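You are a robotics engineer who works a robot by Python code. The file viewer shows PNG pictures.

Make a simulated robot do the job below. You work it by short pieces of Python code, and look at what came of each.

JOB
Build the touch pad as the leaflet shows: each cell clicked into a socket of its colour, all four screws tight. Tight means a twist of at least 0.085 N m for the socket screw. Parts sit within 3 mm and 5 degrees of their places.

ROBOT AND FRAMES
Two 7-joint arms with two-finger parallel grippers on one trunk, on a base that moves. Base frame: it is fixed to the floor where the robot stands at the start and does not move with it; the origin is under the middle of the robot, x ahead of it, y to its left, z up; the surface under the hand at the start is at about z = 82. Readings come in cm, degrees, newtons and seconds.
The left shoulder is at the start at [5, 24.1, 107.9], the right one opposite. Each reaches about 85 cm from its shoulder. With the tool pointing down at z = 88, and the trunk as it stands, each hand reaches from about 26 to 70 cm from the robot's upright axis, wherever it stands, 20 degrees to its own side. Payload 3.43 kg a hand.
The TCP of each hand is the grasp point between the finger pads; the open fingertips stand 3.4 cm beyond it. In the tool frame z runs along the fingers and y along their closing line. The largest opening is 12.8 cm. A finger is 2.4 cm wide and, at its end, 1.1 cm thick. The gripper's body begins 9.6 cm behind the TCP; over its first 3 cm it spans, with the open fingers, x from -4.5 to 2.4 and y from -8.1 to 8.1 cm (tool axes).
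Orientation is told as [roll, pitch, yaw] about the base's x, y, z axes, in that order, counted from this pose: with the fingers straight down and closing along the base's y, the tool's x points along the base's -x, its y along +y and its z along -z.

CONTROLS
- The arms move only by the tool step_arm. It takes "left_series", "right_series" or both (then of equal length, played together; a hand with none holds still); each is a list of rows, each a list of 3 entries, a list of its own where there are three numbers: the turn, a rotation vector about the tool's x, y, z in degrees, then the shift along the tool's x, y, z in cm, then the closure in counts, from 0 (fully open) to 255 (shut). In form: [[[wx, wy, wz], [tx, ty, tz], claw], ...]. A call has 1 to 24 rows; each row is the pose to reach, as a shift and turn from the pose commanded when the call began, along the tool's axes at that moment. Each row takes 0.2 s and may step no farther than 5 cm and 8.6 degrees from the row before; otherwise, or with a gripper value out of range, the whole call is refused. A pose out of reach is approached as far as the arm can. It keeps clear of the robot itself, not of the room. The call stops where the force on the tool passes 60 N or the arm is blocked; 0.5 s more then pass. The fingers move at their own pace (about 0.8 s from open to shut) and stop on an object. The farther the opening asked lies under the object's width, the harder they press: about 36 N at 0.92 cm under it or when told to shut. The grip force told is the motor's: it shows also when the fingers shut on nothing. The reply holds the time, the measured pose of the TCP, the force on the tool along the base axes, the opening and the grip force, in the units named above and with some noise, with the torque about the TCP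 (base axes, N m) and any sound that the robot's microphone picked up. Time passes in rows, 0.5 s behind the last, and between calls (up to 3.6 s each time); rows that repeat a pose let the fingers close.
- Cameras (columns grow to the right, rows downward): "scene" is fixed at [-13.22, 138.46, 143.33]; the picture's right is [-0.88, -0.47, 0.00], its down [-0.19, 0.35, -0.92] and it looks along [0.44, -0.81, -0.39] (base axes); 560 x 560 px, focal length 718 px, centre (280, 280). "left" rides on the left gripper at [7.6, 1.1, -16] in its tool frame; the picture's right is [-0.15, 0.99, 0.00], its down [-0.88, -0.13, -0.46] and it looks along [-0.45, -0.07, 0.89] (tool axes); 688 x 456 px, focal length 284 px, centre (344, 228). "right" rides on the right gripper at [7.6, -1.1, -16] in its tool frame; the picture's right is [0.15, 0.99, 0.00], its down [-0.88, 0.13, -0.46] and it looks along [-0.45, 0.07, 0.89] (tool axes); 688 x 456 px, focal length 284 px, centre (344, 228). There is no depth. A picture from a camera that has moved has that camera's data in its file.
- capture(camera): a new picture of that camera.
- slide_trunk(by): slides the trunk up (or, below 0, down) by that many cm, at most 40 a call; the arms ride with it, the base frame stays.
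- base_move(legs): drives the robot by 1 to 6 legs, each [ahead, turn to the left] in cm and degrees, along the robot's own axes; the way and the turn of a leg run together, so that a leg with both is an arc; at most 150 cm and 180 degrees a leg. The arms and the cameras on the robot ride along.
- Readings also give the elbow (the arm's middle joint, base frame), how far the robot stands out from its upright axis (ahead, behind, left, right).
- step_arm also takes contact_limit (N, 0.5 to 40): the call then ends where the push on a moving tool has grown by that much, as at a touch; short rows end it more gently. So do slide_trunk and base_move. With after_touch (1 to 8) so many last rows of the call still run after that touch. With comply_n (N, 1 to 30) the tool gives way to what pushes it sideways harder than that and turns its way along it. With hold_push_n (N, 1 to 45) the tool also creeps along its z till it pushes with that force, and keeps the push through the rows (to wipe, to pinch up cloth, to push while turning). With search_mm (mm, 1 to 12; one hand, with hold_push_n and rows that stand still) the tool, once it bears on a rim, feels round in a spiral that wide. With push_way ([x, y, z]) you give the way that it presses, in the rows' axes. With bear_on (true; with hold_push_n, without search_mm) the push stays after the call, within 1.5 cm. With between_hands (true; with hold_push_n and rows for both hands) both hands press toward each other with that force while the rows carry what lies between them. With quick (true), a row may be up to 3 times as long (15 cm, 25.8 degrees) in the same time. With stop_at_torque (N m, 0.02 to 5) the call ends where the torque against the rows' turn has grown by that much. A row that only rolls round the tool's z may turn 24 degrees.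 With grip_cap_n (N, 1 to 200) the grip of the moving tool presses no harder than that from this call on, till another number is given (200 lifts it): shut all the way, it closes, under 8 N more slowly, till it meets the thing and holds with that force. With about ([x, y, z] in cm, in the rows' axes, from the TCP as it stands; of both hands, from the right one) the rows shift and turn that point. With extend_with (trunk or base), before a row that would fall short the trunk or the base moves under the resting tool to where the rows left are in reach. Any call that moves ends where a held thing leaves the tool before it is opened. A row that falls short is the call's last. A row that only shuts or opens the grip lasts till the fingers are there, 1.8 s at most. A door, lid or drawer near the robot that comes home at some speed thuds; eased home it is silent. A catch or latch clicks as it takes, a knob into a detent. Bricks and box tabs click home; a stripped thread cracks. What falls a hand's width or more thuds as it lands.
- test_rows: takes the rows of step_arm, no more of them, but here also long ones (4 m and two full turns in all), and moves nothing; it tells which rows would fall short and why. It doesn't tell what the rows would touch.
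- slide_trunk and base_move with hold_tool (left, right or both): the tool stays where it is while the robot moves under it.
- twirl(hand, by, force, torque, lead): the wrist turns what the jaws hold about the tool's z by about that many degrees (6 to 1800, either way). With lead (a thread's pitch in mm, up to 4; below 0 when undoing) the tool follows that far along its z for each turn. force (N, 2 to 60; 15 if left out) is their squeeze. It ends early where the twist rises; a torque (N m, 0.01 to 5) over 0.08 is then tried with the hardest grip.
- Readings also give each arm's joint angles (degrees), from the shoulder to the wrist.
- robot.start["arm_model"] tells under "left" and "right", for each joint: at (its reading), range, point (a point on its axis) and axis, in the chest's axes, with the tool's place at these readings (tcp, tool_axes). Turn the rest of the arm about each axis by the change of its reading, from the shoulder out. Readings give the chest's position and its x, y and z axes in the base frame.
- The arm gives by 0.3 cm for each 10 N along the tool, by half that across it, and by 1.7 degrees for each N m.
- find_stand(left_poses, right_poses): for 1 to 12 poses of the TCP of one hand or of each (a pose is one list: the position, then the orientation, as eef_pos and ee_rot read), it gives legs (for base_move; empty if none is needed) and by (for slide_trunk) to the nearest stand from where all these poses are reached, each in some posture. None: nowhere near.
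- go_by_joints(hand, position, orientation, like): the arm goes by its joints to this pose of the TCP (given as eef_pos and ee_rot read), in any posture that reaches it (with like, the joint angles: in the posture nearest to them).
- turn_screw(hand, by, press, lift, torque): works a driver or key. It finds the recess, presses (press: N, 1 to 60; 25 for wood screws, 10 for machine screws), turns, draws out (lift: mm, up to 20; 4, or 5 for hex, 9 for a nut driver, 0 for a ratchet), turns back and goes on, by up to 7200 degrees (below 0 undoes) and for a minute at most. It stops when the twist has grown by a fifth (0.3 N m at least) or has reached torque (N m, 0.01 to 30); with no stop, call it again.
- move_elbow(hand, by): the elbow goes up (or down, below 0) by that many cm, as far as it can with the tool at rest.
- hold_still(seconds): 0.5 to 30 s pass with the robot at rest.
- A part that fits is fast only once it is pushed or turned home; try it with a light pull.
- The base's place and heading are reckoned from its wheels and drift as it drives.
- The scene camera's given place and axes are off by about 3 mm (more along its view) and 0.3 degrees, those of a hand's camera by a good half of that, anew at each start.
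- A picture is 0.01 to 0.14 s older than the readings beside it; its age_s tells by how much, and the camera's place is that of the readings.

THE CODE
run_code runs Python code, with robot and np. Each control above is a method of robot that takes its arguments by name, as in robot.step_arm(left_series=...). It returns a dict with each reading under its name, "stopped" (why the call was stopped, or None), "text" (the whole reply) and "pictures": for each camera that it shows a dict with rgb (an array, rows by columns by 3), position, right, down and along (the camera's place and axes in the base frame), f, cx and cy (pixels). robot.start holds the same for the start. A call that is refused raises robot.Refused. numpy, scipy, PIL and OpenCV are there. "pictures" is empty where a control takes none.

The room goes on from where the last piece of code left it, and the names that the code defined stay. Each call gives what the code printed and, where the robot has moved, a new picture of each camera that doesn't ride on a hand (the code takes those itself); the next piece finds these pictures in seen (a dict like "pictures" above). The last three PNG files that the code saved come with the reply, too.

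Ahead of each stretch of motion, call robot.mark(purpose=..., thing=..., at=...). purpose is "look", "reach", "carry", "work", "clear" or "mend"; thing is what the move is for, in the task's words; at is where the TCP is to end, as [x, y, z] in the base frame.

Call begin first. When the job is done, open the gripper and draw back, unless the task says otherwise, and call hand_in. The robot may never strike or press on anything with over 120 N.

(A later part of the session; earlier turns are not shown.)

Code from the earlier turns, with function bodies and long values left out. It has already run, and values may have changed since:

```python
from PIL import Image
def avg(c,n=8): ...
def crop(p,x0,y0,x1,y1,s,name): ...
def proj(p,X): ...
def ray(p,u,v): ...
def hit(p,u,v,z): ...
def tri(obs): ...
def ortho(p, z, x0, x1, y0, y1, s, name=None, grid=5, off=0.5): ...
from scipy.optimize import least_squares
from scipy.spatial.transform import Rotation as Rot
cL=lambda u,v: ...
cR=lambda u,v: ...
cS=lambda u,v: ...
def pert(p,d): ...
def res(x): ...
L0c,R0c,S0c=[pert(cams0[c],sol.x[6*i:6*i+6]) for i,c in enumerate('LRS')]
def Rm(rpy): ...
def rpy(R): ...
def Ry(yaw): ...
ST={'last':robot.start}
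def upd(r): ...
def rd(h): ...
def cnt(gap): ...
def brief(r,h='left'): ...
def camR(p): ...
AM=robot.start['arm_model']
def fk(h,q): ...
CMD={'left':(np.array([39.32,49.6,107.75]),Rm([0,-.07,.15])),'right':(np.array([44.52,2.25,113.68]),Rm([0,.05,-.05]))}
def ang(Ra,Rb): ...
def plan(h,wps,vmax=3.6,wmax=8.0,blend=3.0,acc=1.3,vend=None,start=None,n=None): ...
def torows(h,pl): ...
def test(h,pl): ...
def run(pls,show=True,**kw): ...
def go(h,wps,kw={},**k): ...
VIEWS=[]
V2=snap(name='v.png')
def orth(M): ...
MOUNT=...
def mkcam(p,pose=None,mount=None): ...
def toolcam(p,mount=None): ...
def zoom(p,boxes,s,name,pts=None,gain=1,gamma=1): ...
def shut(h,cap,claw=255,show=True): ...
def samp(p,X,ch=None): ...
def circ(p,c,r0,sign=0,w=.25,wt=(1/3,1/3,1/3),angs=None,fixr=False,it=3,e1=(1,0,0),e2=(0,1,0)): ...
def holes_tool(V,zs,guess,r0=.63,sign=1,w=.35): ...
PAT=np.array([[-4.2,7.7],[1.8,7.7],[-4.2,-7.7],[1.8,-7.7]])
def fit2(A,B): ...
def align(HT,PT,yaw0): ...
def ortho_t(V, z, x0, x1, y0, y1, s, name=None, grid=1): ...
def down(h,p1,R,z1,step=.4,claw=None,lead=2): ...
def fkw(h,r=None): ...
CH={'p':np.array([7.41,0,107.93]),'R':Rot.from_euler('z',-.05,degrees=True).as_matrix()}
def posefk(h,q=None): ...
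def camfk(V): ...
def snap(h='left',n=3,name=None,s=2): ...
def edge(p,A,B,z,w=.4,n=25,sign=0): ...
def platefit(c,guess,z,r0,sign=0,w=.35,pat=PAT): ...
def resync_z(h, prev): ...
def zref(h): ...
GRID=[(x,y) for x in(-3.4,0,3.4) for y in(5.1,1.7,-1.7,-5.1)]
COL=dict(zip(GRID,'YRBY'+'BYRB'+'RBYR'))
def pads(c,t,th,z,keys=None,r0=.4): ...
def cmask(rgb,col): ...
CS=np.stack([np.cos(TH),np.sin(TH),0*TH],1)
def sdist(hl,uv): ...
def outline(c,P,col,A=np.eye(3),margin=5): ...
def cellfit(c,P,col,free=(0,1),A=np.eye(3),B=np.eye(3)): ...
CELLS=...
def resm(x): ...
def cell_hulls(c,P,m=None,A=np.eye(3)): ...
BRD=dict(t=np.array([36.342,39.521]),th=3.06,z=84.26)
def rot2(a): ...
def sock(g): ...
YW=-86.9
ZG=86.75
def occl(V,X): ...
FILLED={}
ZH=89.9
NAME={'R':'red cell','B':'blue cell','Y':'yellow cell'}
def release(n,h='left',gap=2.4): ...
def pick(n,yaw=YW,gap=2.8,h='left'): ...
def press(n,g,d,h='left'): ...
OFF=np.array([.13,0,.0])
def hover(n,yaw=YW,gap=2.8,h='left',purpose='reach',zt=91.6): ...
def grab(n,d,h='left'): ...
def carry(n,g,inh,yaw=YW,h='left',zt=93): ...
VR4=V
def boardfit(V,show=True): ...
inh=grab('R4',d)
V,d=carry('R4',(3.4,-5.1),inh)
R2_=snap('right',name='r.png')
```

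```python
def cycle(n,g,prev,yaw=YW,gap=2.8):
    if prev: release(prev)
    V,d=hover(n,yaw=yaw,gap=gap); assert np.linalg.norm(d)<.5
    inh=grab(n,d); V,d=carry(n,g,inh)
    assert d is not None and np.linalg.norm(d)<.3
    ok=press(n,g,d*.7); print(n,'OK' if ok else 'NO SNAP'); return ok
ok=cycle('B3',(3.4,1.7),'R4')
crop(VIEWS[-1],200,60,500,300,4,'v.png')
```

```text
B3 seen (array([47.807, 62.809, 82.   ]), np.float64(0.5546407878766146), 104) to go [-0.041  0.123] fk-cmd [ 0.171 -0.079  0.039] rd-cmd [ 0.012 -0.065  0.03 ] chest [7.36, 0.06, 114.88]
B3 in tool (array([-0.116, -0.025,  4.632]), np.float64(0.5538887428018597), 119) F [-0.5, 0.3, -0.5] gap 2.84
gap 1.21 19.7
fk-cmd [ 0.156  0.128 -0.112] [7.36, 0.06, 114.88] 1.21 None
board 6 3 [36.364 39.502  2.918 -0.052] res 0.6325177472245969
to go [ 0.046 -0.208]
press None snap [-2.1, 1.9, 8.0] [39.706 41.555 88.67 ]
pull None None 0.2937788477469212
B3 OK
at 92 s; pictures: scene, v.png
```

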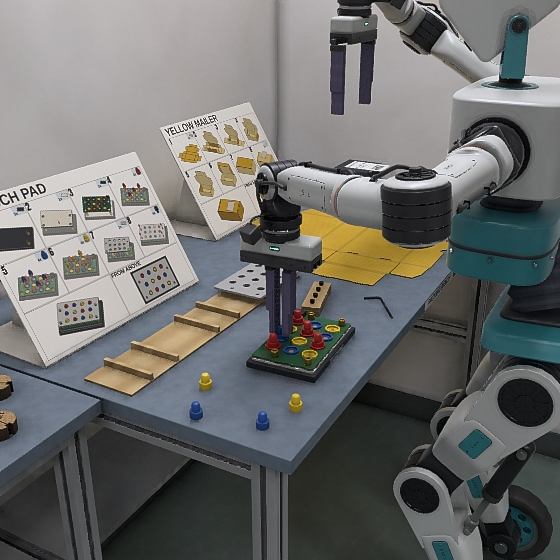

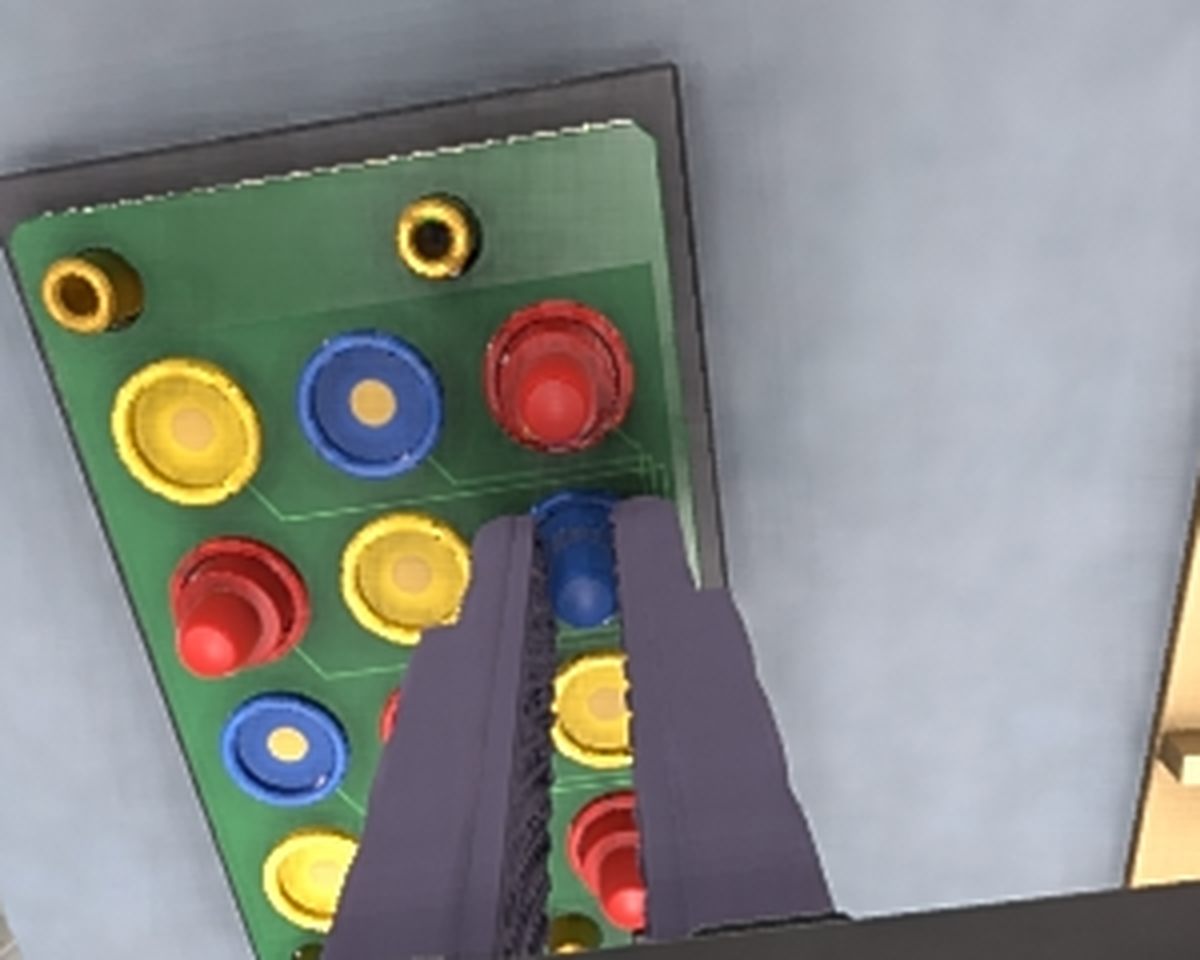

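```python
ok=cycle('B2',(0,5.1),'B3')
crop(VIEWS[-1],200,60,500,300,3,'v1.png')
if ok:
    ok=cycle('B1',(0,-5.1),'B2')
    crop(VIEWS[-1],200,60,500,300,3,'v2.png')
```

```text
B2 seen (array([41.165, 65.367, 82.   ]), np.float64(0.6150762883847278), 107) to go [-0.141  0.014] fk-cmd [ 0.142  0.013 -0.013] rd-cmd [-0.044  0.229 -0.01 ] chest [7.31, 0.08, 114.92]
B2 in tool (array([-0.   , -0.076,  4.764]), np.float64(0.4184866654925514), 113) F [0.4, 0.3, 0.1] gap 2.84
gap 1.25 18.7
fk-cmd [ 0.156 -0.085 -0.11 ] [7.43, -0.06, 114.97] 1.25 None
board 2 0 [36.307 39.624  3.079 -0.053] res 0.1993591344301393
to go [-0.016  0.116]
press None snap [-1.2, 0.5, 13.0] [36.155 44.779 88.65 ]
pull None None 0.269549909994538
B2 OK
B1 seen (array([31.244, 62.978, 82.   ]), np.float64(0.563214329524925), 107) to go [-0.102  0.007] fk-cmd [ 0.136  0.033 -0.227] rd-cmd [-0.09   0.173 -0.13 ] chest [7.31, -0.05, 115.05]
B1 in tool (array([-0.109, -0.114,  4.906]), np.float64(0.4284367284125139), 119) F [0.3, -0.2, 0.7] gap 2.85
gap 1.21 19.5
fk-cmd [ 0.106 -0.091 -0.113] [7.31, -0.05, 115.03] 1.21 None
board 7 4 [36.338 39.617  3.041 -0.11 ] res 0.9421721342383194
to go [0.059 0.124]
press None snap [-2.0, 0.8, 13.3] [36.639 34.639 88.905]
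pull None None 0.05727254168854756
B1 OK
at 115 s; pictures: scene, v1.png, v2.png
```

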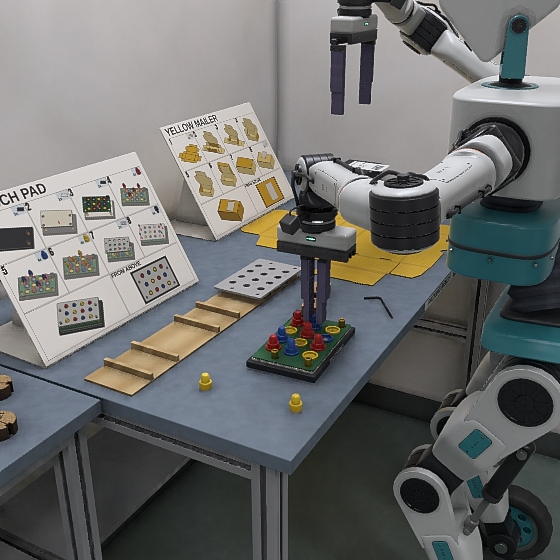

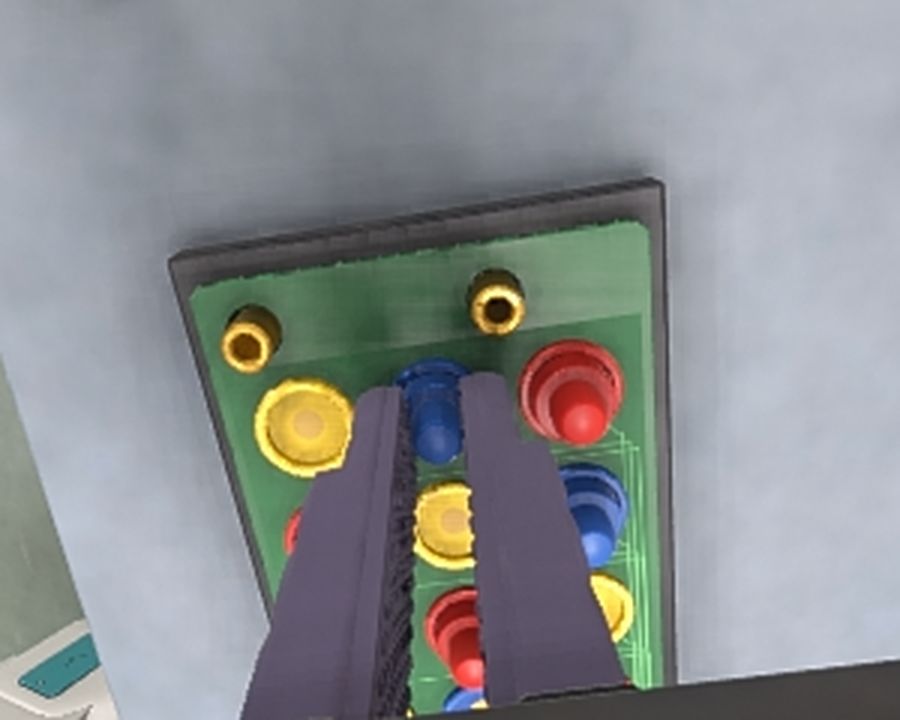

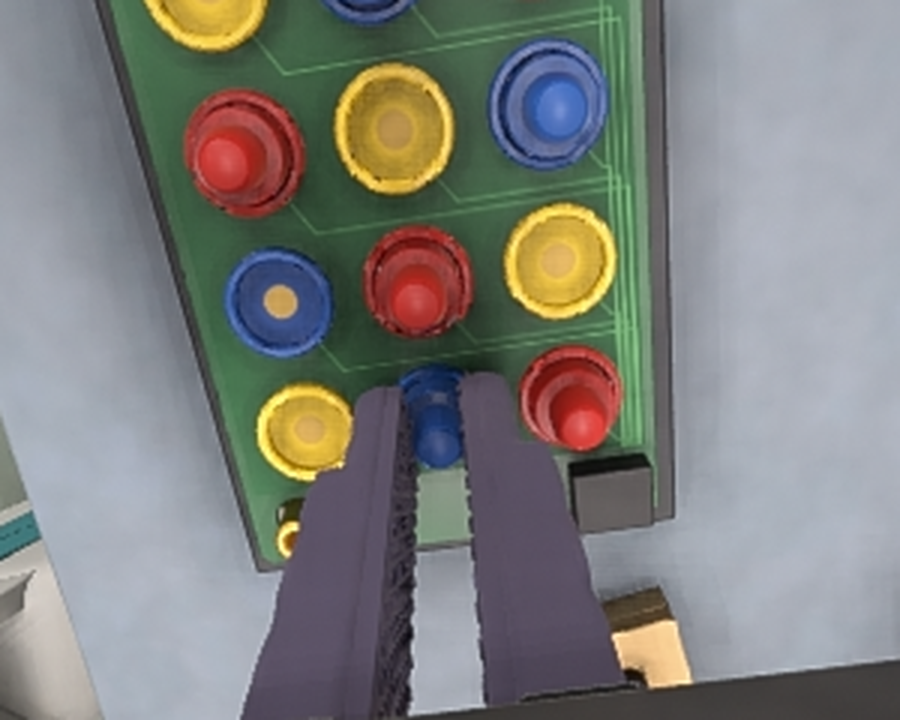

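```python
def Rt(alpha,tau): return Rot.from_euler('z',alpha,degrees=True).as_matrix()@Rm([0,-tau,0])
R=Rt(-33,35); print(R, rpy(R))
for nm,ps in [('blue+board',[[82.3,-57.5,86.8,*rpy(R)],[33,36.5,89,*rpy(Rt(93,35))],[60.8,-44,87,0,0,0],[33.2,34.3,89,0,0,93]])]:
    print(robot.find_stand(right_poses=[[float(v) for v in p] for p in ps],left_poses=[[57,19,87,0,0,-90],[44.6,57.9,87,0,0,-87],[36,40,90,0,0,-87]])['text'])
R2c=camfk(R2_)
for nm,ob_ in dict(boxTopNearLeft=[(R2c,121/2,359/2),(S0c,220+737/5,140+273/5)],boxTopFarLeft=[(R2c,88/2,486/2),(S0c,220+567/5,140+143/5)],boxBotFarLeft=[(R2c,149/2,454/2),(S0c,220+567/5,140+258/5)],blue=[(R2c,123/2,529/2),(S0c,220+451/5,140+207/5)]).items():
    print(nm,tri(ob_))
print(cellfit(R2c,[83.3,-58,82],'B'),cellfit(R2c,[60.8,-44,82],'Y'))
crop(R2_,0,130,140,350,6,'r.png')
```

```text
[[-0.687  0.545  0.481]
 [ 0.446  0.839 -0.312]
 [-0.574  0.    -0.819]] [  0. -35. -33.]
legs: None
by: None
boxTopNearLeft (array([ 61.741, -51.352,  82.863]), [array([-0.4, -0.8]), array([-0.5, -0.1])])
boxTopFarLeft (array([ 73.042, -52.364,  88.995]), [array([0.1, 0.3]), array([0.2, 0.1])])
boxBotFarLeft (array([ 72.997, -52.399,  81.971]), [array([-0.1, -0.3]), array([-0.2, -0.1])])
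blue (array([ 83.252, -57.473,  82.55 ]), [array([-0. , -0.1]), array([-0., -0.])])
(array([ 83.214, -57.283,  82.   ]), np.float64(0.188313505028475), 49) (array([ 60.735, -43.229,  82.   ]), np.float64(0.12938422361732904), 56)
at 115 s; pictures: scene, r.png
```

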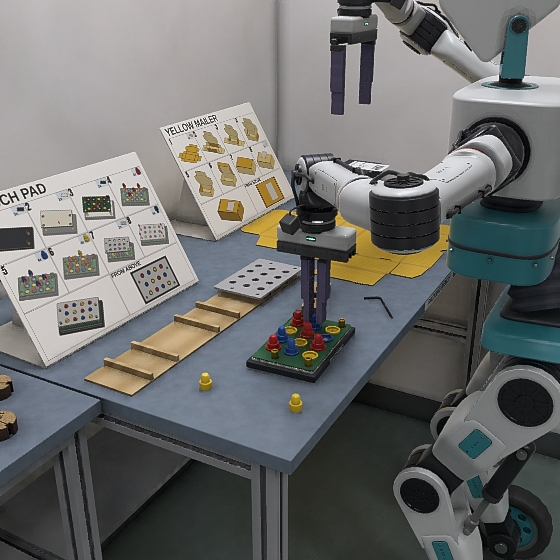

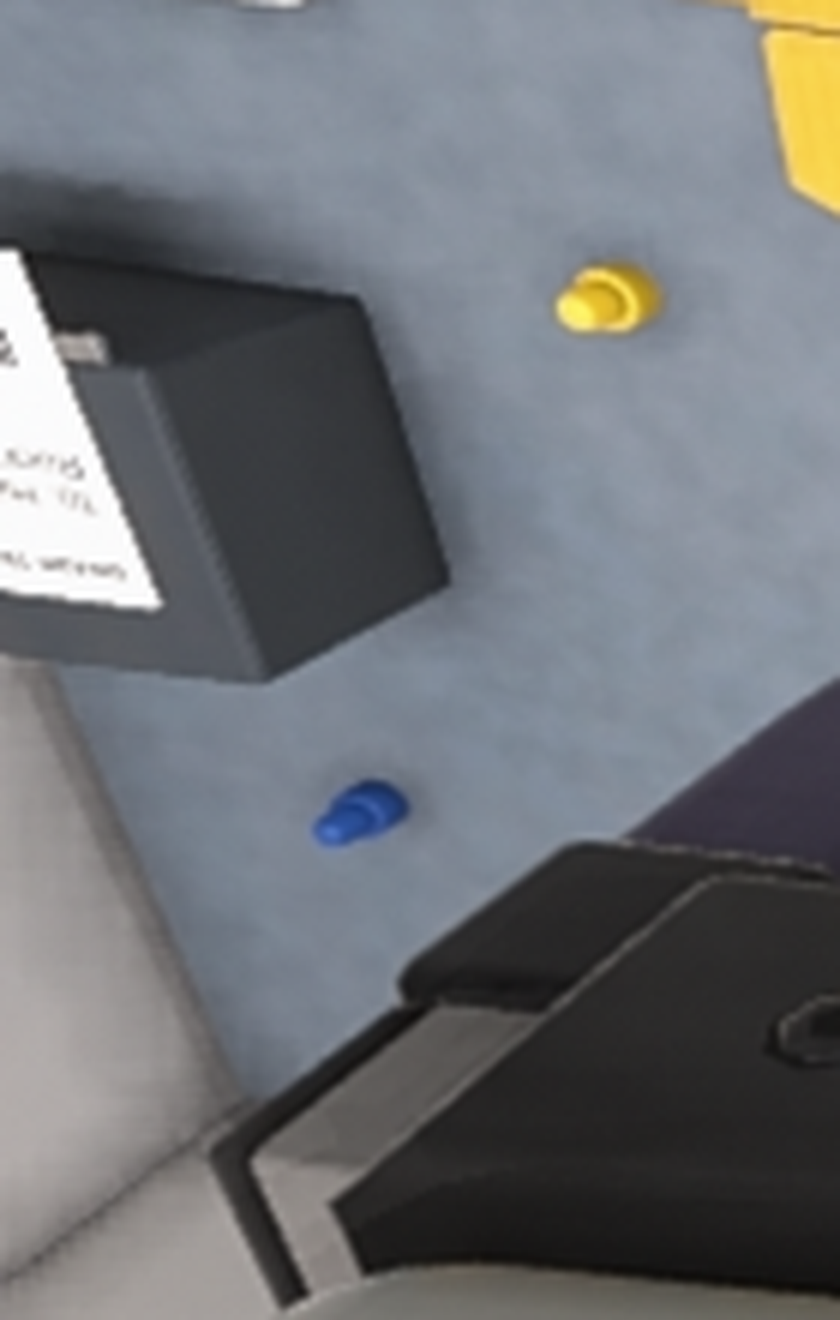

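```python
def fk_all(h,q):
    m=AM[h]; R=np.eye(3); t=np.zeros(3); pts=[]
    for i in range(7):
        a=np.array(m['axis'][i]); a=a/np.linalg.norm(a); pt=np.array(m['point'][i]); pts.append(R@pt+t)
        th=np.radians(q[i]-m['at'][i]); K=np.array([[0,-a[2],a[1]],[a[2],0,-a[0]],[-a[1],a[0],0]]); Ri=np.eye(3)+np.sin(th)*K+(1-np.cos(th))*K@K
        t=t+R@(pt-Ri@pt); R=R@Ri
    return R@np.array(m['tcp'])+t, R@np.array(m['tool_axes']).T, pts
def ik(h,p,R,chest,th,q0=None,tries=6,seed=0):
    Rc=Rot.from_euler('z',th,degrees=True).as_matrix(); pc=Rc.T@(np.array(p)-chest); Rl=Rc.T@R
    rg=np.array(AM[h]['range']); mid=rg.mean(1); hw=(rg[:,1]-rg[:,0])/2; rng=np.random.default_rng(seed); out=[]
    def f(q):
        t,Rq,_=fk_all(h,q); E=Rl.T@Rq; w=np.array([E[2,1]-E[1,2],E[0,2]-E[2,0],E[1,0]-E[0,1]])/2
        return np.r_[t-pc,w*40,(3-np.trace(E))*10,.15*((q-mid)/hw)**6]
    for k in range(tries):
        q=np.array(q0) if (k==0 and q0 is not None) else mid+hw*rng.uniform(-.7,.7,7)
        s=least_squares(f,np.clip(q,rg[:,0]+.1,rg[:,1]-.1),bounds=(rg[:,0],rg[:,1]),max_nfev=60)
        e=np.linalg.norm(s.fun[:7]); out.append((round(e,2),round(float(np.min(hw-np.abs(s.x-mid))),1),np.round(s.x),np.round(Rc@fk_all(h,s.x)[2][3]+chest)))
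    return sorted(out,key=lambda o:(o[0]>.1,-o[1]))
chest=np.array([7.4,0,114.9]); qr=ST['last']['right_joint angles']; ql=ST['last']['left_joint angles']
for th in(25,):
    for nm,p,R in[('blue35',[82.3,-56.8,86.8],Rt(-33,35)),('board35',[33,36.5,89],Rt(93,35)),('board35b',[33,36.5,93],Rt(93,35)),('yel',[60.8,-43.4,87],Ry(0)),('boardV',[33.2,34.3,89],Ry(93)),('boardV93',[33.2,34.3,93],Ry(93))]:
        o=ik('right',p,R,chest,th,qr,4); print(th,nm,o[0],o[1][:2])
    for nm,p in[('cover',[57,19,87]),('Y2',[44.6,57.9,87]),('brd',[36,40,90])]:
        o=ik('left',p,Ry(-87),chest,th,ql,3); print(th,nm,o[0])
```

```text
25 blue35 (np.float64(0.0), 43.4, array([ 73.,  78., -88.,  45.,  78., -47.,  34.]), array([ 42., -43., 112.])) (np.float64(0.0), 43.4)
25 board35 (np.float64(0.0), 19.7, array([ 76.,  -3., -89.,  93.,  58., -62.,  32.]), array([ 48.,  -4., 107.])) (np.float64(0.01), 0.0)
25 board35b (np.float64(0.0), 19.6, array([ 83.,  -3., -89.,  95.,  65., -62.,  34.]), array([ 48.,  -3., 111.])) (np.float64(0.01), 14.1)
25 yel (np.float64(0.0), 39.2, array([ 57., 101., -72.,  91.,  96., -76.,  15.]), array([ 32., -49., 118.])) (np.float64(0.0), 35.9)
25 boardV (np.float64(40.0), 25.6, array([ 51.,   3., -92.,  54.,   5.,  63., -90.]), array([44., -9., 95.])) (np.float64(0.62), 0.0)
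25 boardV93 (np.float64(40.0), 27.6, array([  50.,    5.,  -91.,   61.,   17.,   60., -107.]), array([ 44., -10.,  95.])) (np.float64(0.61), 0.0)
25 cover (np.float64(0.0), 20.4, array([ 89.,  -3., -98.,  56.,  94., -83., -53.]), array([ 31.,  34., 114.]))
25 Y2 (np.float64(0.0), 25.3, array([ 80.,  42., -79.,  60.,  82., -90., -95.]), array([ 15.,  52., 111.]))
25 brd (np.float64(0.0), 31.9, array([  98.,   54., -102.,  111.,   92.,  -83.,  -55.]), array([ 10.,  54., 117.]))
at 115 s; pictures: none, as the robot has not moved
```

```python
release('B1')
p0,R0_=CMD['left']
r=go('left',[([*p0[:2],94],)],vmax=2.5)
VB=snap(); boardfit(VB)
robot.mark(purpose='reach',thing='blue cell',at=[82.3,-56.8,86.8])
rb=ST['last']
r=upd(robot.base_move(legs=[[0,25]])); print(r['text'])
```

```text
stop: None | t 117.7 | pos [36.54, 34.42, 94.07] rot [0.0, 0.2, -86.9] F [-0.3, 0.0, 0.8] T [0.02, -0.04, -0.01] gap 2.44 grip 0.1 q [56.6, 89.0, -49.9, 136.2, 94.4, -95.1, -39.6]
    left joints allow a turn about the tool's z of : [130.0, -210.0]
   meas-cmd [ 0.051 -0.243  0.07 ] [0.2   0.011 0.   ]
board 7 4 [36.293 39.582  2.957 -0.065] res 3.134755764106245
clock: 123.5
left_eef_pos: [20.41, 43.33, 94.0]
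left_ee_rot: [-0.1, 0.0, -63.3]
left_force: [0.8, -0.1, -0.7]
left_ft_torque: [-0.01, 0.01, -0.02]
left_finger_gap: 2.44
left_grip_force: 0.0
left_joint angles: [56.5, 89.0, -49.9, 136.1, 94.3, -95.1, -39.7]
left_elbow: [-7.79, 53.66, 114.81]
right_eef_pos: [40.6, 16.91, 120.65]
right_ee_rot: [0.0, 0.0, 23.5]
right_force: [0.2, 1.2, 0.4]
right_ft_torque: [0.05, -0.02, -0.01]
right_finger_gap: 12.78
right_grip_force: 0.0
right_joint angles: [119.3, 3.4, -71.3, 74.8, 115.6, -115.2, 82.1]
right_elbow: [45.82, -9.35, 130.89]
trunk travel left (down, up): [-32.1, 8.0]
robot x, y, heading: [7.48, -0.01, 23.6]
stands out: [41.7, 28.0, 61.4, 30.7]
chest position: [7.4, -0.04, 114.9]
chest axes: [[0.9168, 0.3993, 0.0], [-0.3993, 0.9168, 0.0], [0.0, 0.0, 1.0]]
stops so far: 1
stopped in leg 1: the robot was blocked (the scanner: something stands in the base's way); the commanded pose is now the measured one
at 123 s; pictures: scene
```

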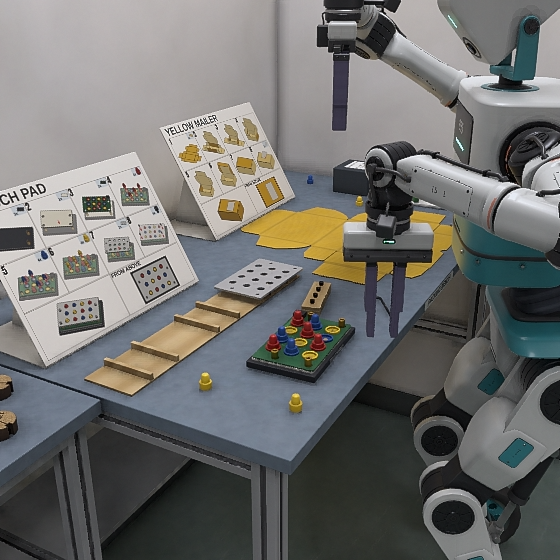

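```python
CH['p']=np.array([7.41,-.02,114.93]); CH['R']=Rot.from_euler('z',23.58,degrees=True).as_matrix()
for h in CMD:
    t,R=posefk(h); t2,R2=rd(h); print(h,t,t2,rpy(R),rpy(R2))
VL=snap('left',name='v.png'); VRr=snap('right',name='r.png')
c=camfk(VL); print(cellfit(c,[*CELLS['Y1'],82],'Y'),CELLS['Y1']); boardfit(VL)
c=camfk(VRr); print(cellfit(c,[*CELLS['Y1'],82],'Y'),cellfit(c,[*CELLS['Y2'],82],'Y'),CELLS['Y2']); boardfit(VRr)
```

```text
left [20.338 43.405 94.021] [20.41 43.33 94.  ] [ -0.02    0.151 -63.208] [ -0.1   0.  -63.3]
right [ 40.634  16.888 120.6  ] [ 40.6   16.91 120.65] [-0.075  0.039 23.615] [ 0.   0.  23.5]
(array([28.307, 56.796, 82.   ]), np.float64(0.14677158845790927), 117) [29.187 56.572]
no features
(array([28.165, 57.015, 82.   ]), np.float64(0.13927686758776758), 51) (array([43.647, 58.478, 82.   ]), np.float64(0.6243066967199979), 17) [44.586 57.881]
board 2 1 [35.99  39.818  2.984 -0.074] res 2.488069966422728
at 123 s; pictures: v.png, r.png
```

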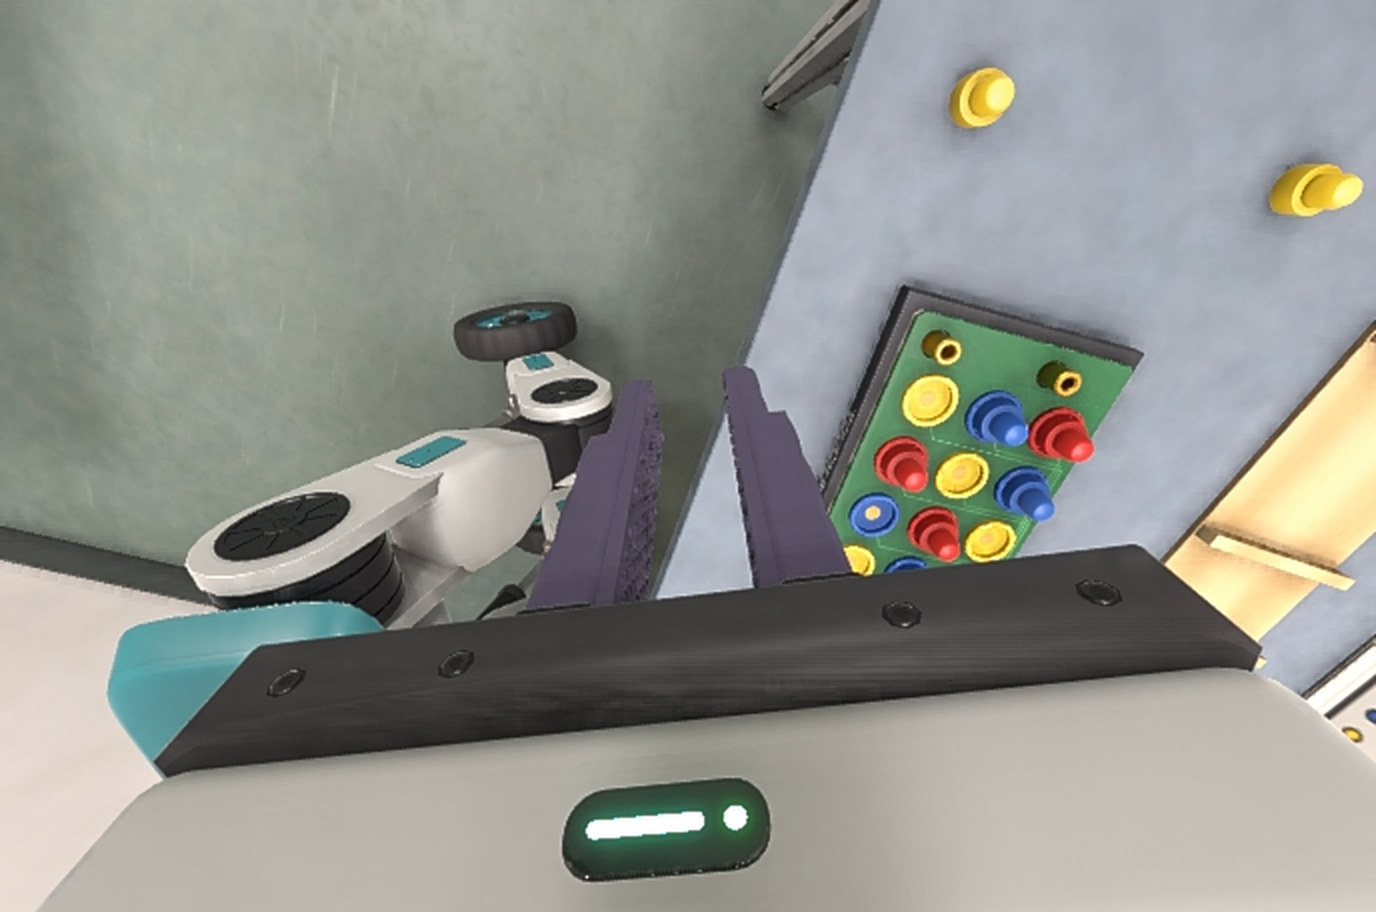

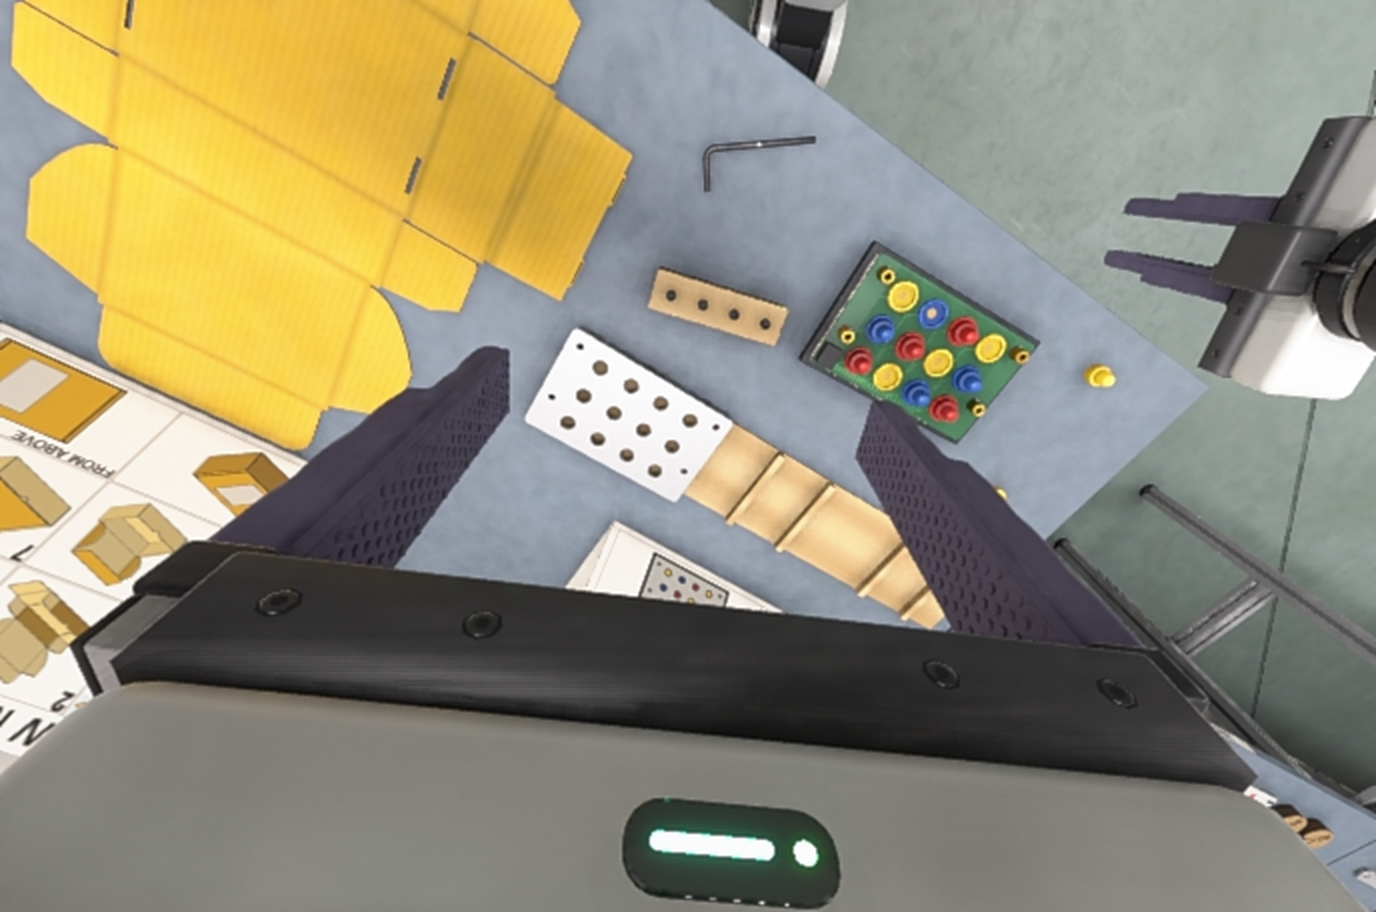

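```python
CH['R']=Rot.from_euler('z',22.72,degrees=True).as_matrix()
for V in(VL,VRr): V['fk']=posefk(V['h'],V['q'])
c=camfk(VL); print(cellfit(c,[*CELLS['Y1'],82],'Y'),CELLS['Y1'],cellfit(c,[*CELLS['Y2'],82],'Y'),CELLS['Y2']); boardfit(VL)
c=camfk(VRr); print(cellfit(c,[*CELLS['Y1'],82],'Y')); boardfit(VRr)
ortho(c,84.15,22,70,5,62,24,'o.png',2)
print(platefit(c,[np.array([57.0,19.1])+rot2(-1.6)@np.array(g) for g in GRID],84.15,.75,1,.35,pat=np.array(GRID))[:4])
cc=camfk(VR4); gs=[g for g in GRID]
print(platefit(cc,[np.array([57.0,19.1])+rot2(-1.6)@np.array(g) for g in gs],84.15,.75,1,.35,pat=np.array(gs))[:4])
```

```text
(array([29.157, 56.476, 82.   ]), np.float64(0.14404790204062579), 117) [29.187 56.572] (array([44.471, 57.736, 82.   ]), np.float64(0.14255552120046566), 144) [44.586 57.881]
board 4 3 [36.301 39.549  3.054 -0.089] res 1.5314662513580757
(array([29.019, 56.697, 82.   ]), np.float64(0.13911742989100162), 51)
board 4 4 [36.291 39.638  3.294 -0.031] res 1.0920451360863836
(array([56.934, 19.172]), np.float64(-1.3404315044494173), np.float64(84.29397514902558), np.float64(0.02520645866998006))
(array([56.882, 19.102]), np.float64(-1.5873705339552167), np.float64(84.09891956439282), np.float64(0.010302881484679283))
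at 123 s; pictures: o.png
```

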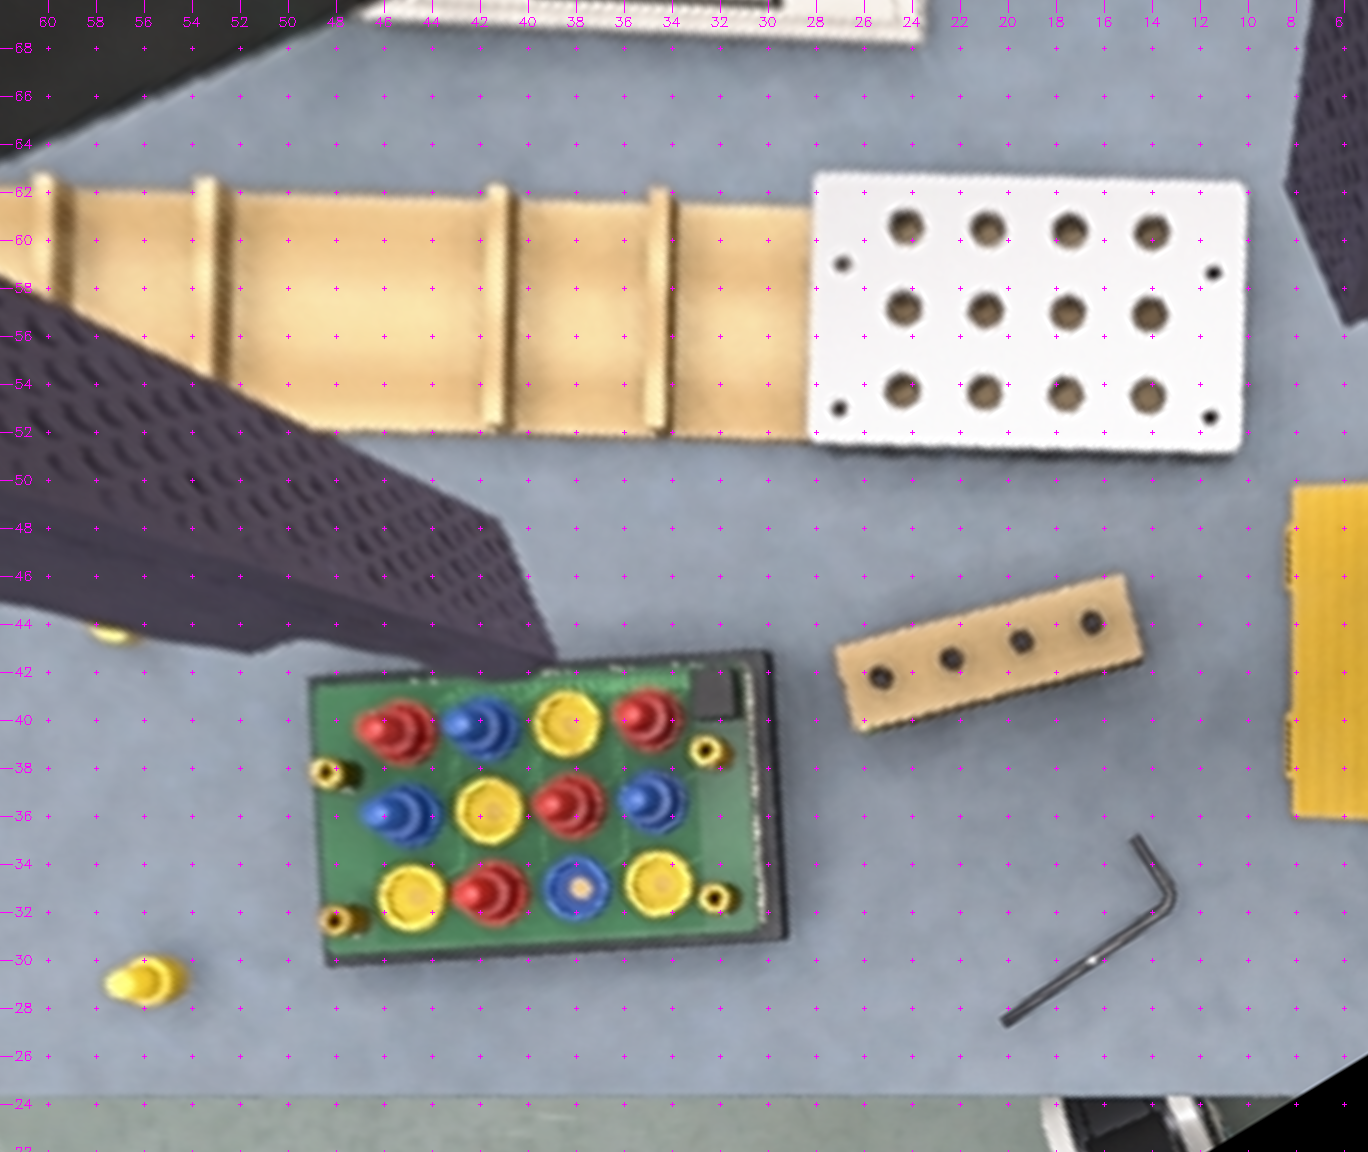

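```python
CH['p']=CH['p']+[.04,.08,0]
DR=Rot.from_euler('z',-.86,degrees=True).as_matrix(); AX=np.array([7.45,0,0])
def rd(h):
    r=ST['last']; return AX+DR@(np.array(r[h+'_eef_pos'],float)-AX)+[.04,.08,0],DR@Rm(r[h+'_ee_rot'])
for h in CMD:
    t,R=posefk(h); t2,R2=rd(h); CMD[h]=((t+t2)/2,orth(R+R2)); print(h,CMD[h][0],rpy(CMD[h][1]),t-t2)
a=ortho_t(V2,3.4,-2,2,-8.5,8.5,80,None,1); b=ortho_t(VRr,3.4,-2,2,-8.5,8.5,80,None,1)
Image.fromarray(np.vstack([a,b])).save('o.png')
for V in(V2,VRr):
    tc=toolcam(V); print([np.median(edge(tc,(-.7,s*6.5),(.7,s*6.5),3.4,.4)[:,1]) for s in(-1,1)],[np.median(edge(tc,(1.15,s*6.55),(1.15,s*6.75),3.4,.35,n=5)[:,0]) for s in(-1,1)])
TAU=35
def tcp_tilt(cell,zb,alpha,tau=TAU,dz=0):
    a=np.array([np.cos(np.radians(alpha)),np.sin(np.radians(alpha)),0]); s_,c_=np.sin(np.radians(tau)),np.cos(np.radians(tau))
    return np.array([*cell,zb+1.35+dz])+a*(-.15+1.15*c_-3.4*s_)+[0,0,1.15*s_+3.4*c_]
CELLS['B4']=np.array([83.25,-57.6]); CELLS['Y3']=np.array([60.75,-43.5])
T=tcp_tilt(CELLS['B4'],82,-35); print(T)
R=Rt(-35,TAU)
pl=plan('right',[(T+[-7,6,11],R,cnt(3.4))],vmax=4)
print(len(pl),test('right',pl+[(T+[0,0,3],R,0),(T,R,0)]))
```

```text
left [21.063 43.248 94.01 ] [ -0.06    0.075 -64.114] [-0.071  0.075  0.021]
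right [ 40.907  16.479 120.625] [-0.037  0.019 22.697] [ 0.034 -0.023 -0.05 ]
[np.float64(-6.512269988881106), np.float64(6.470131754013224)] [np.float64(1.1350846462977624), np.float64(1.1102874159513365)]
[np.float64(-6.452992602927008), np.float64(6.69990905007593)] [np.float64(1.0043037879408891), np.float64(1.0692658126610244)]
[ 82.301 -56.936  86.795]
23 every row is in reach
at 123 s; pictures: scene, o.png
```

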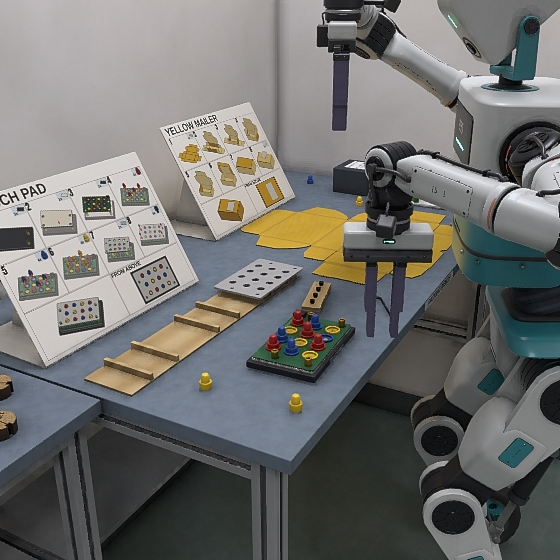

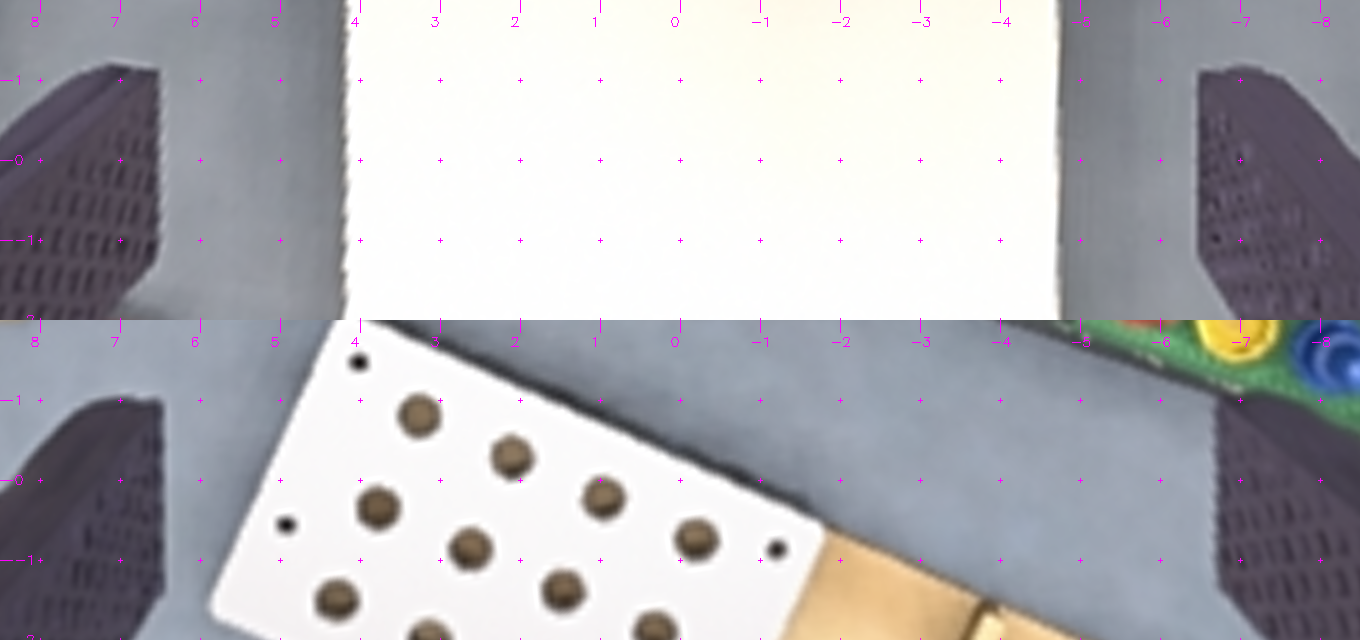

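```python
Rr=Rot.from_euler('z',.25,degrees=True).as_matrix()@MOUNT['right'][1]
MOUNT['right']=(np.array([7.59,-1.195,-15.76]),Rr)
tc=toolcam(VRr); print([np.median(edge(tc,(-.7,s*6.5),(.7,s*6.5),3.4,.4)[:,1]) for s in(-1,1)],[np.median(edge(tc,(1.15,s*6.55),(1.15,s*6.75),3.4,.35,n=5)[:,0]) for s in(-1,1)])
robot.mark(purpose='reach',thing='blue cell',at=[82.3,-56.9,86.8])
r=run({'right':pl},grip_cap_n=200)
VF=snap('right',name='r.png')
print(VF['fk'][0]-CMD['right'][0],r['chest position'],r['trunk travel left (down, up)'])
print(cellfit(camfk(VF),[*CELLS['B4'],82],'B'))
```

```text
[np.float64(-6.485904140805078), np.float64(6.484531641201583)] [np.float64(1.1051245134411556), np.float64(1.1391612036578176)]
stop: None | t 128.4 | pos [75.92, -49.96, 97.66] rot [0.0, -35.0, -34.3] F [0.3, -0.6, 0.5] T [0.04, 0.02, 0.0] gap 3.45 grip 0.1 q [110.4, 91.2, -106.2, 82.3, 61.9, -71.5, 52.5]
    right joints allow a turn about the tool's z of : [120.0, -220.0]
    stops so far : 1
   meas-cmd [-0.099  0.034 -0.135] [-0.   -0.   -0.16]
[-0.055  0.039 -0.165] [7.4, 0.13, 115.08] [-32.1, 8.0]
(array([ 82.605, -57.649,  82.   ]), np.float64(0.23107741291327955), 82)
at 128 s; pictures: scene, r.png
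```

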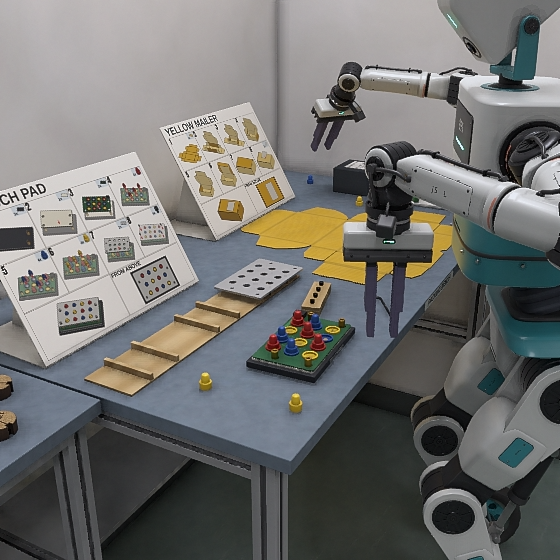

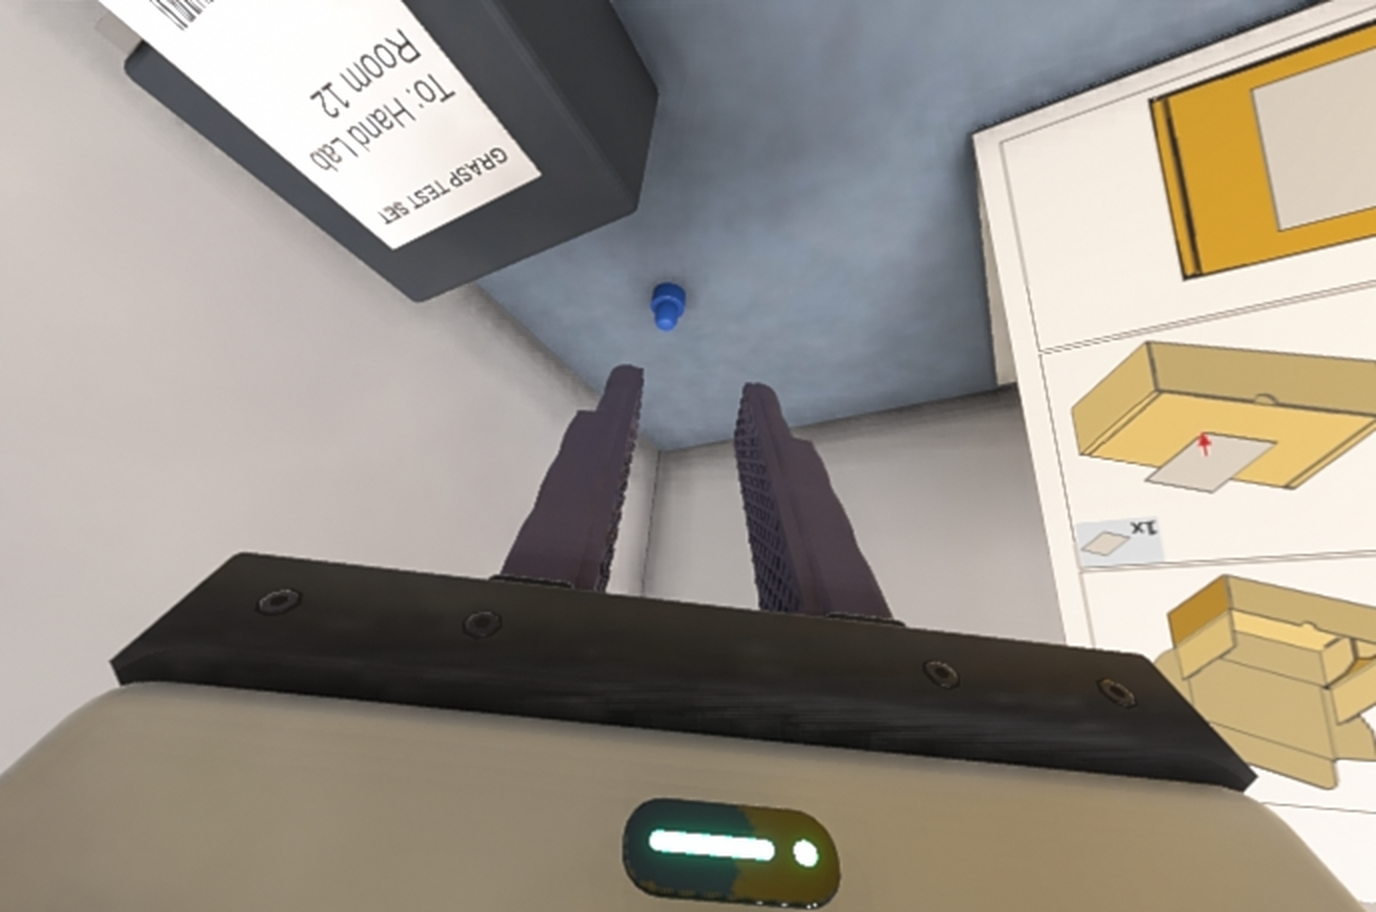

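```python
T=tcp_tilt([82.9,-57.7],82,-35,dz=2.5)
r=go('right',[(T+[-1.2,.9,2.2],),(T,)],vmax=3,vend=.6,blend=1.5)
VG=snap('right',name='r.png')
print(VG['fk'][0]-CMD['right'][0],r['chest position'])
def cellfit2(cs,P,col,zprior=None):
    P=np.array(P,float); ptss=[outline(c,cellfit(c,P,col)[0],col) for c in cs]
    s=least_squares(lambda x:np.concatenate([sdist(cell_hulls(c,x[:3]),p)-x[3] for c,p in zip(cs,ptss)]+[[(x[3]-{'B':-.4,'R':.15,'Y':.3}[col])/.03]]),[*P,0],loss='cauchy',f_scale=.4,x_scale=.1)
    return s.x,np.median(np.abs(s.fun))
print(cellfit(camfk(VG),[82.8,-57.7,82],'B'),cellfit2([camfk(VF),camfk(VG)],[82.8,-57.7,82],'B'),cellfit2([camfk(VG)],[82.8,-57.7,82],'B'))
```

```text
stop: None | t 130.4 | pos [82.81, -56.02, 89.14] rot [0.0, -35.0, -34.3] F [1.1, 0.2, 0.4] T [0.0, 0.02, 0.0] gap 3.45 grip 0.1 q [92.1, 74.0, -110.8, 44.9, 83.2, -47.3, 37.2]
    right joints allow a turn about the tool's z of : [130.0, -210.0]
    stops so far : 1
   meas-cmd [ 0.049 -0.029 -0.155] [-0.   -0.   -0.16]
[ 0.159 -0.027 -0.171] [7.4, 0.13, 115.08]
(array([ 82.532, -57.628,  82.   ]), np.float64(0.5213353229351156), 130) (array([ 82.863, -57.84 ,  81.629,  -0.111]), np.float64(0.2269400781096863)) (array([ 82.587, -57.67 ,  81.911,  -0.401]), np.float64(0.13637767257329658))
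at 130 s; pictures: scene, r.png
```

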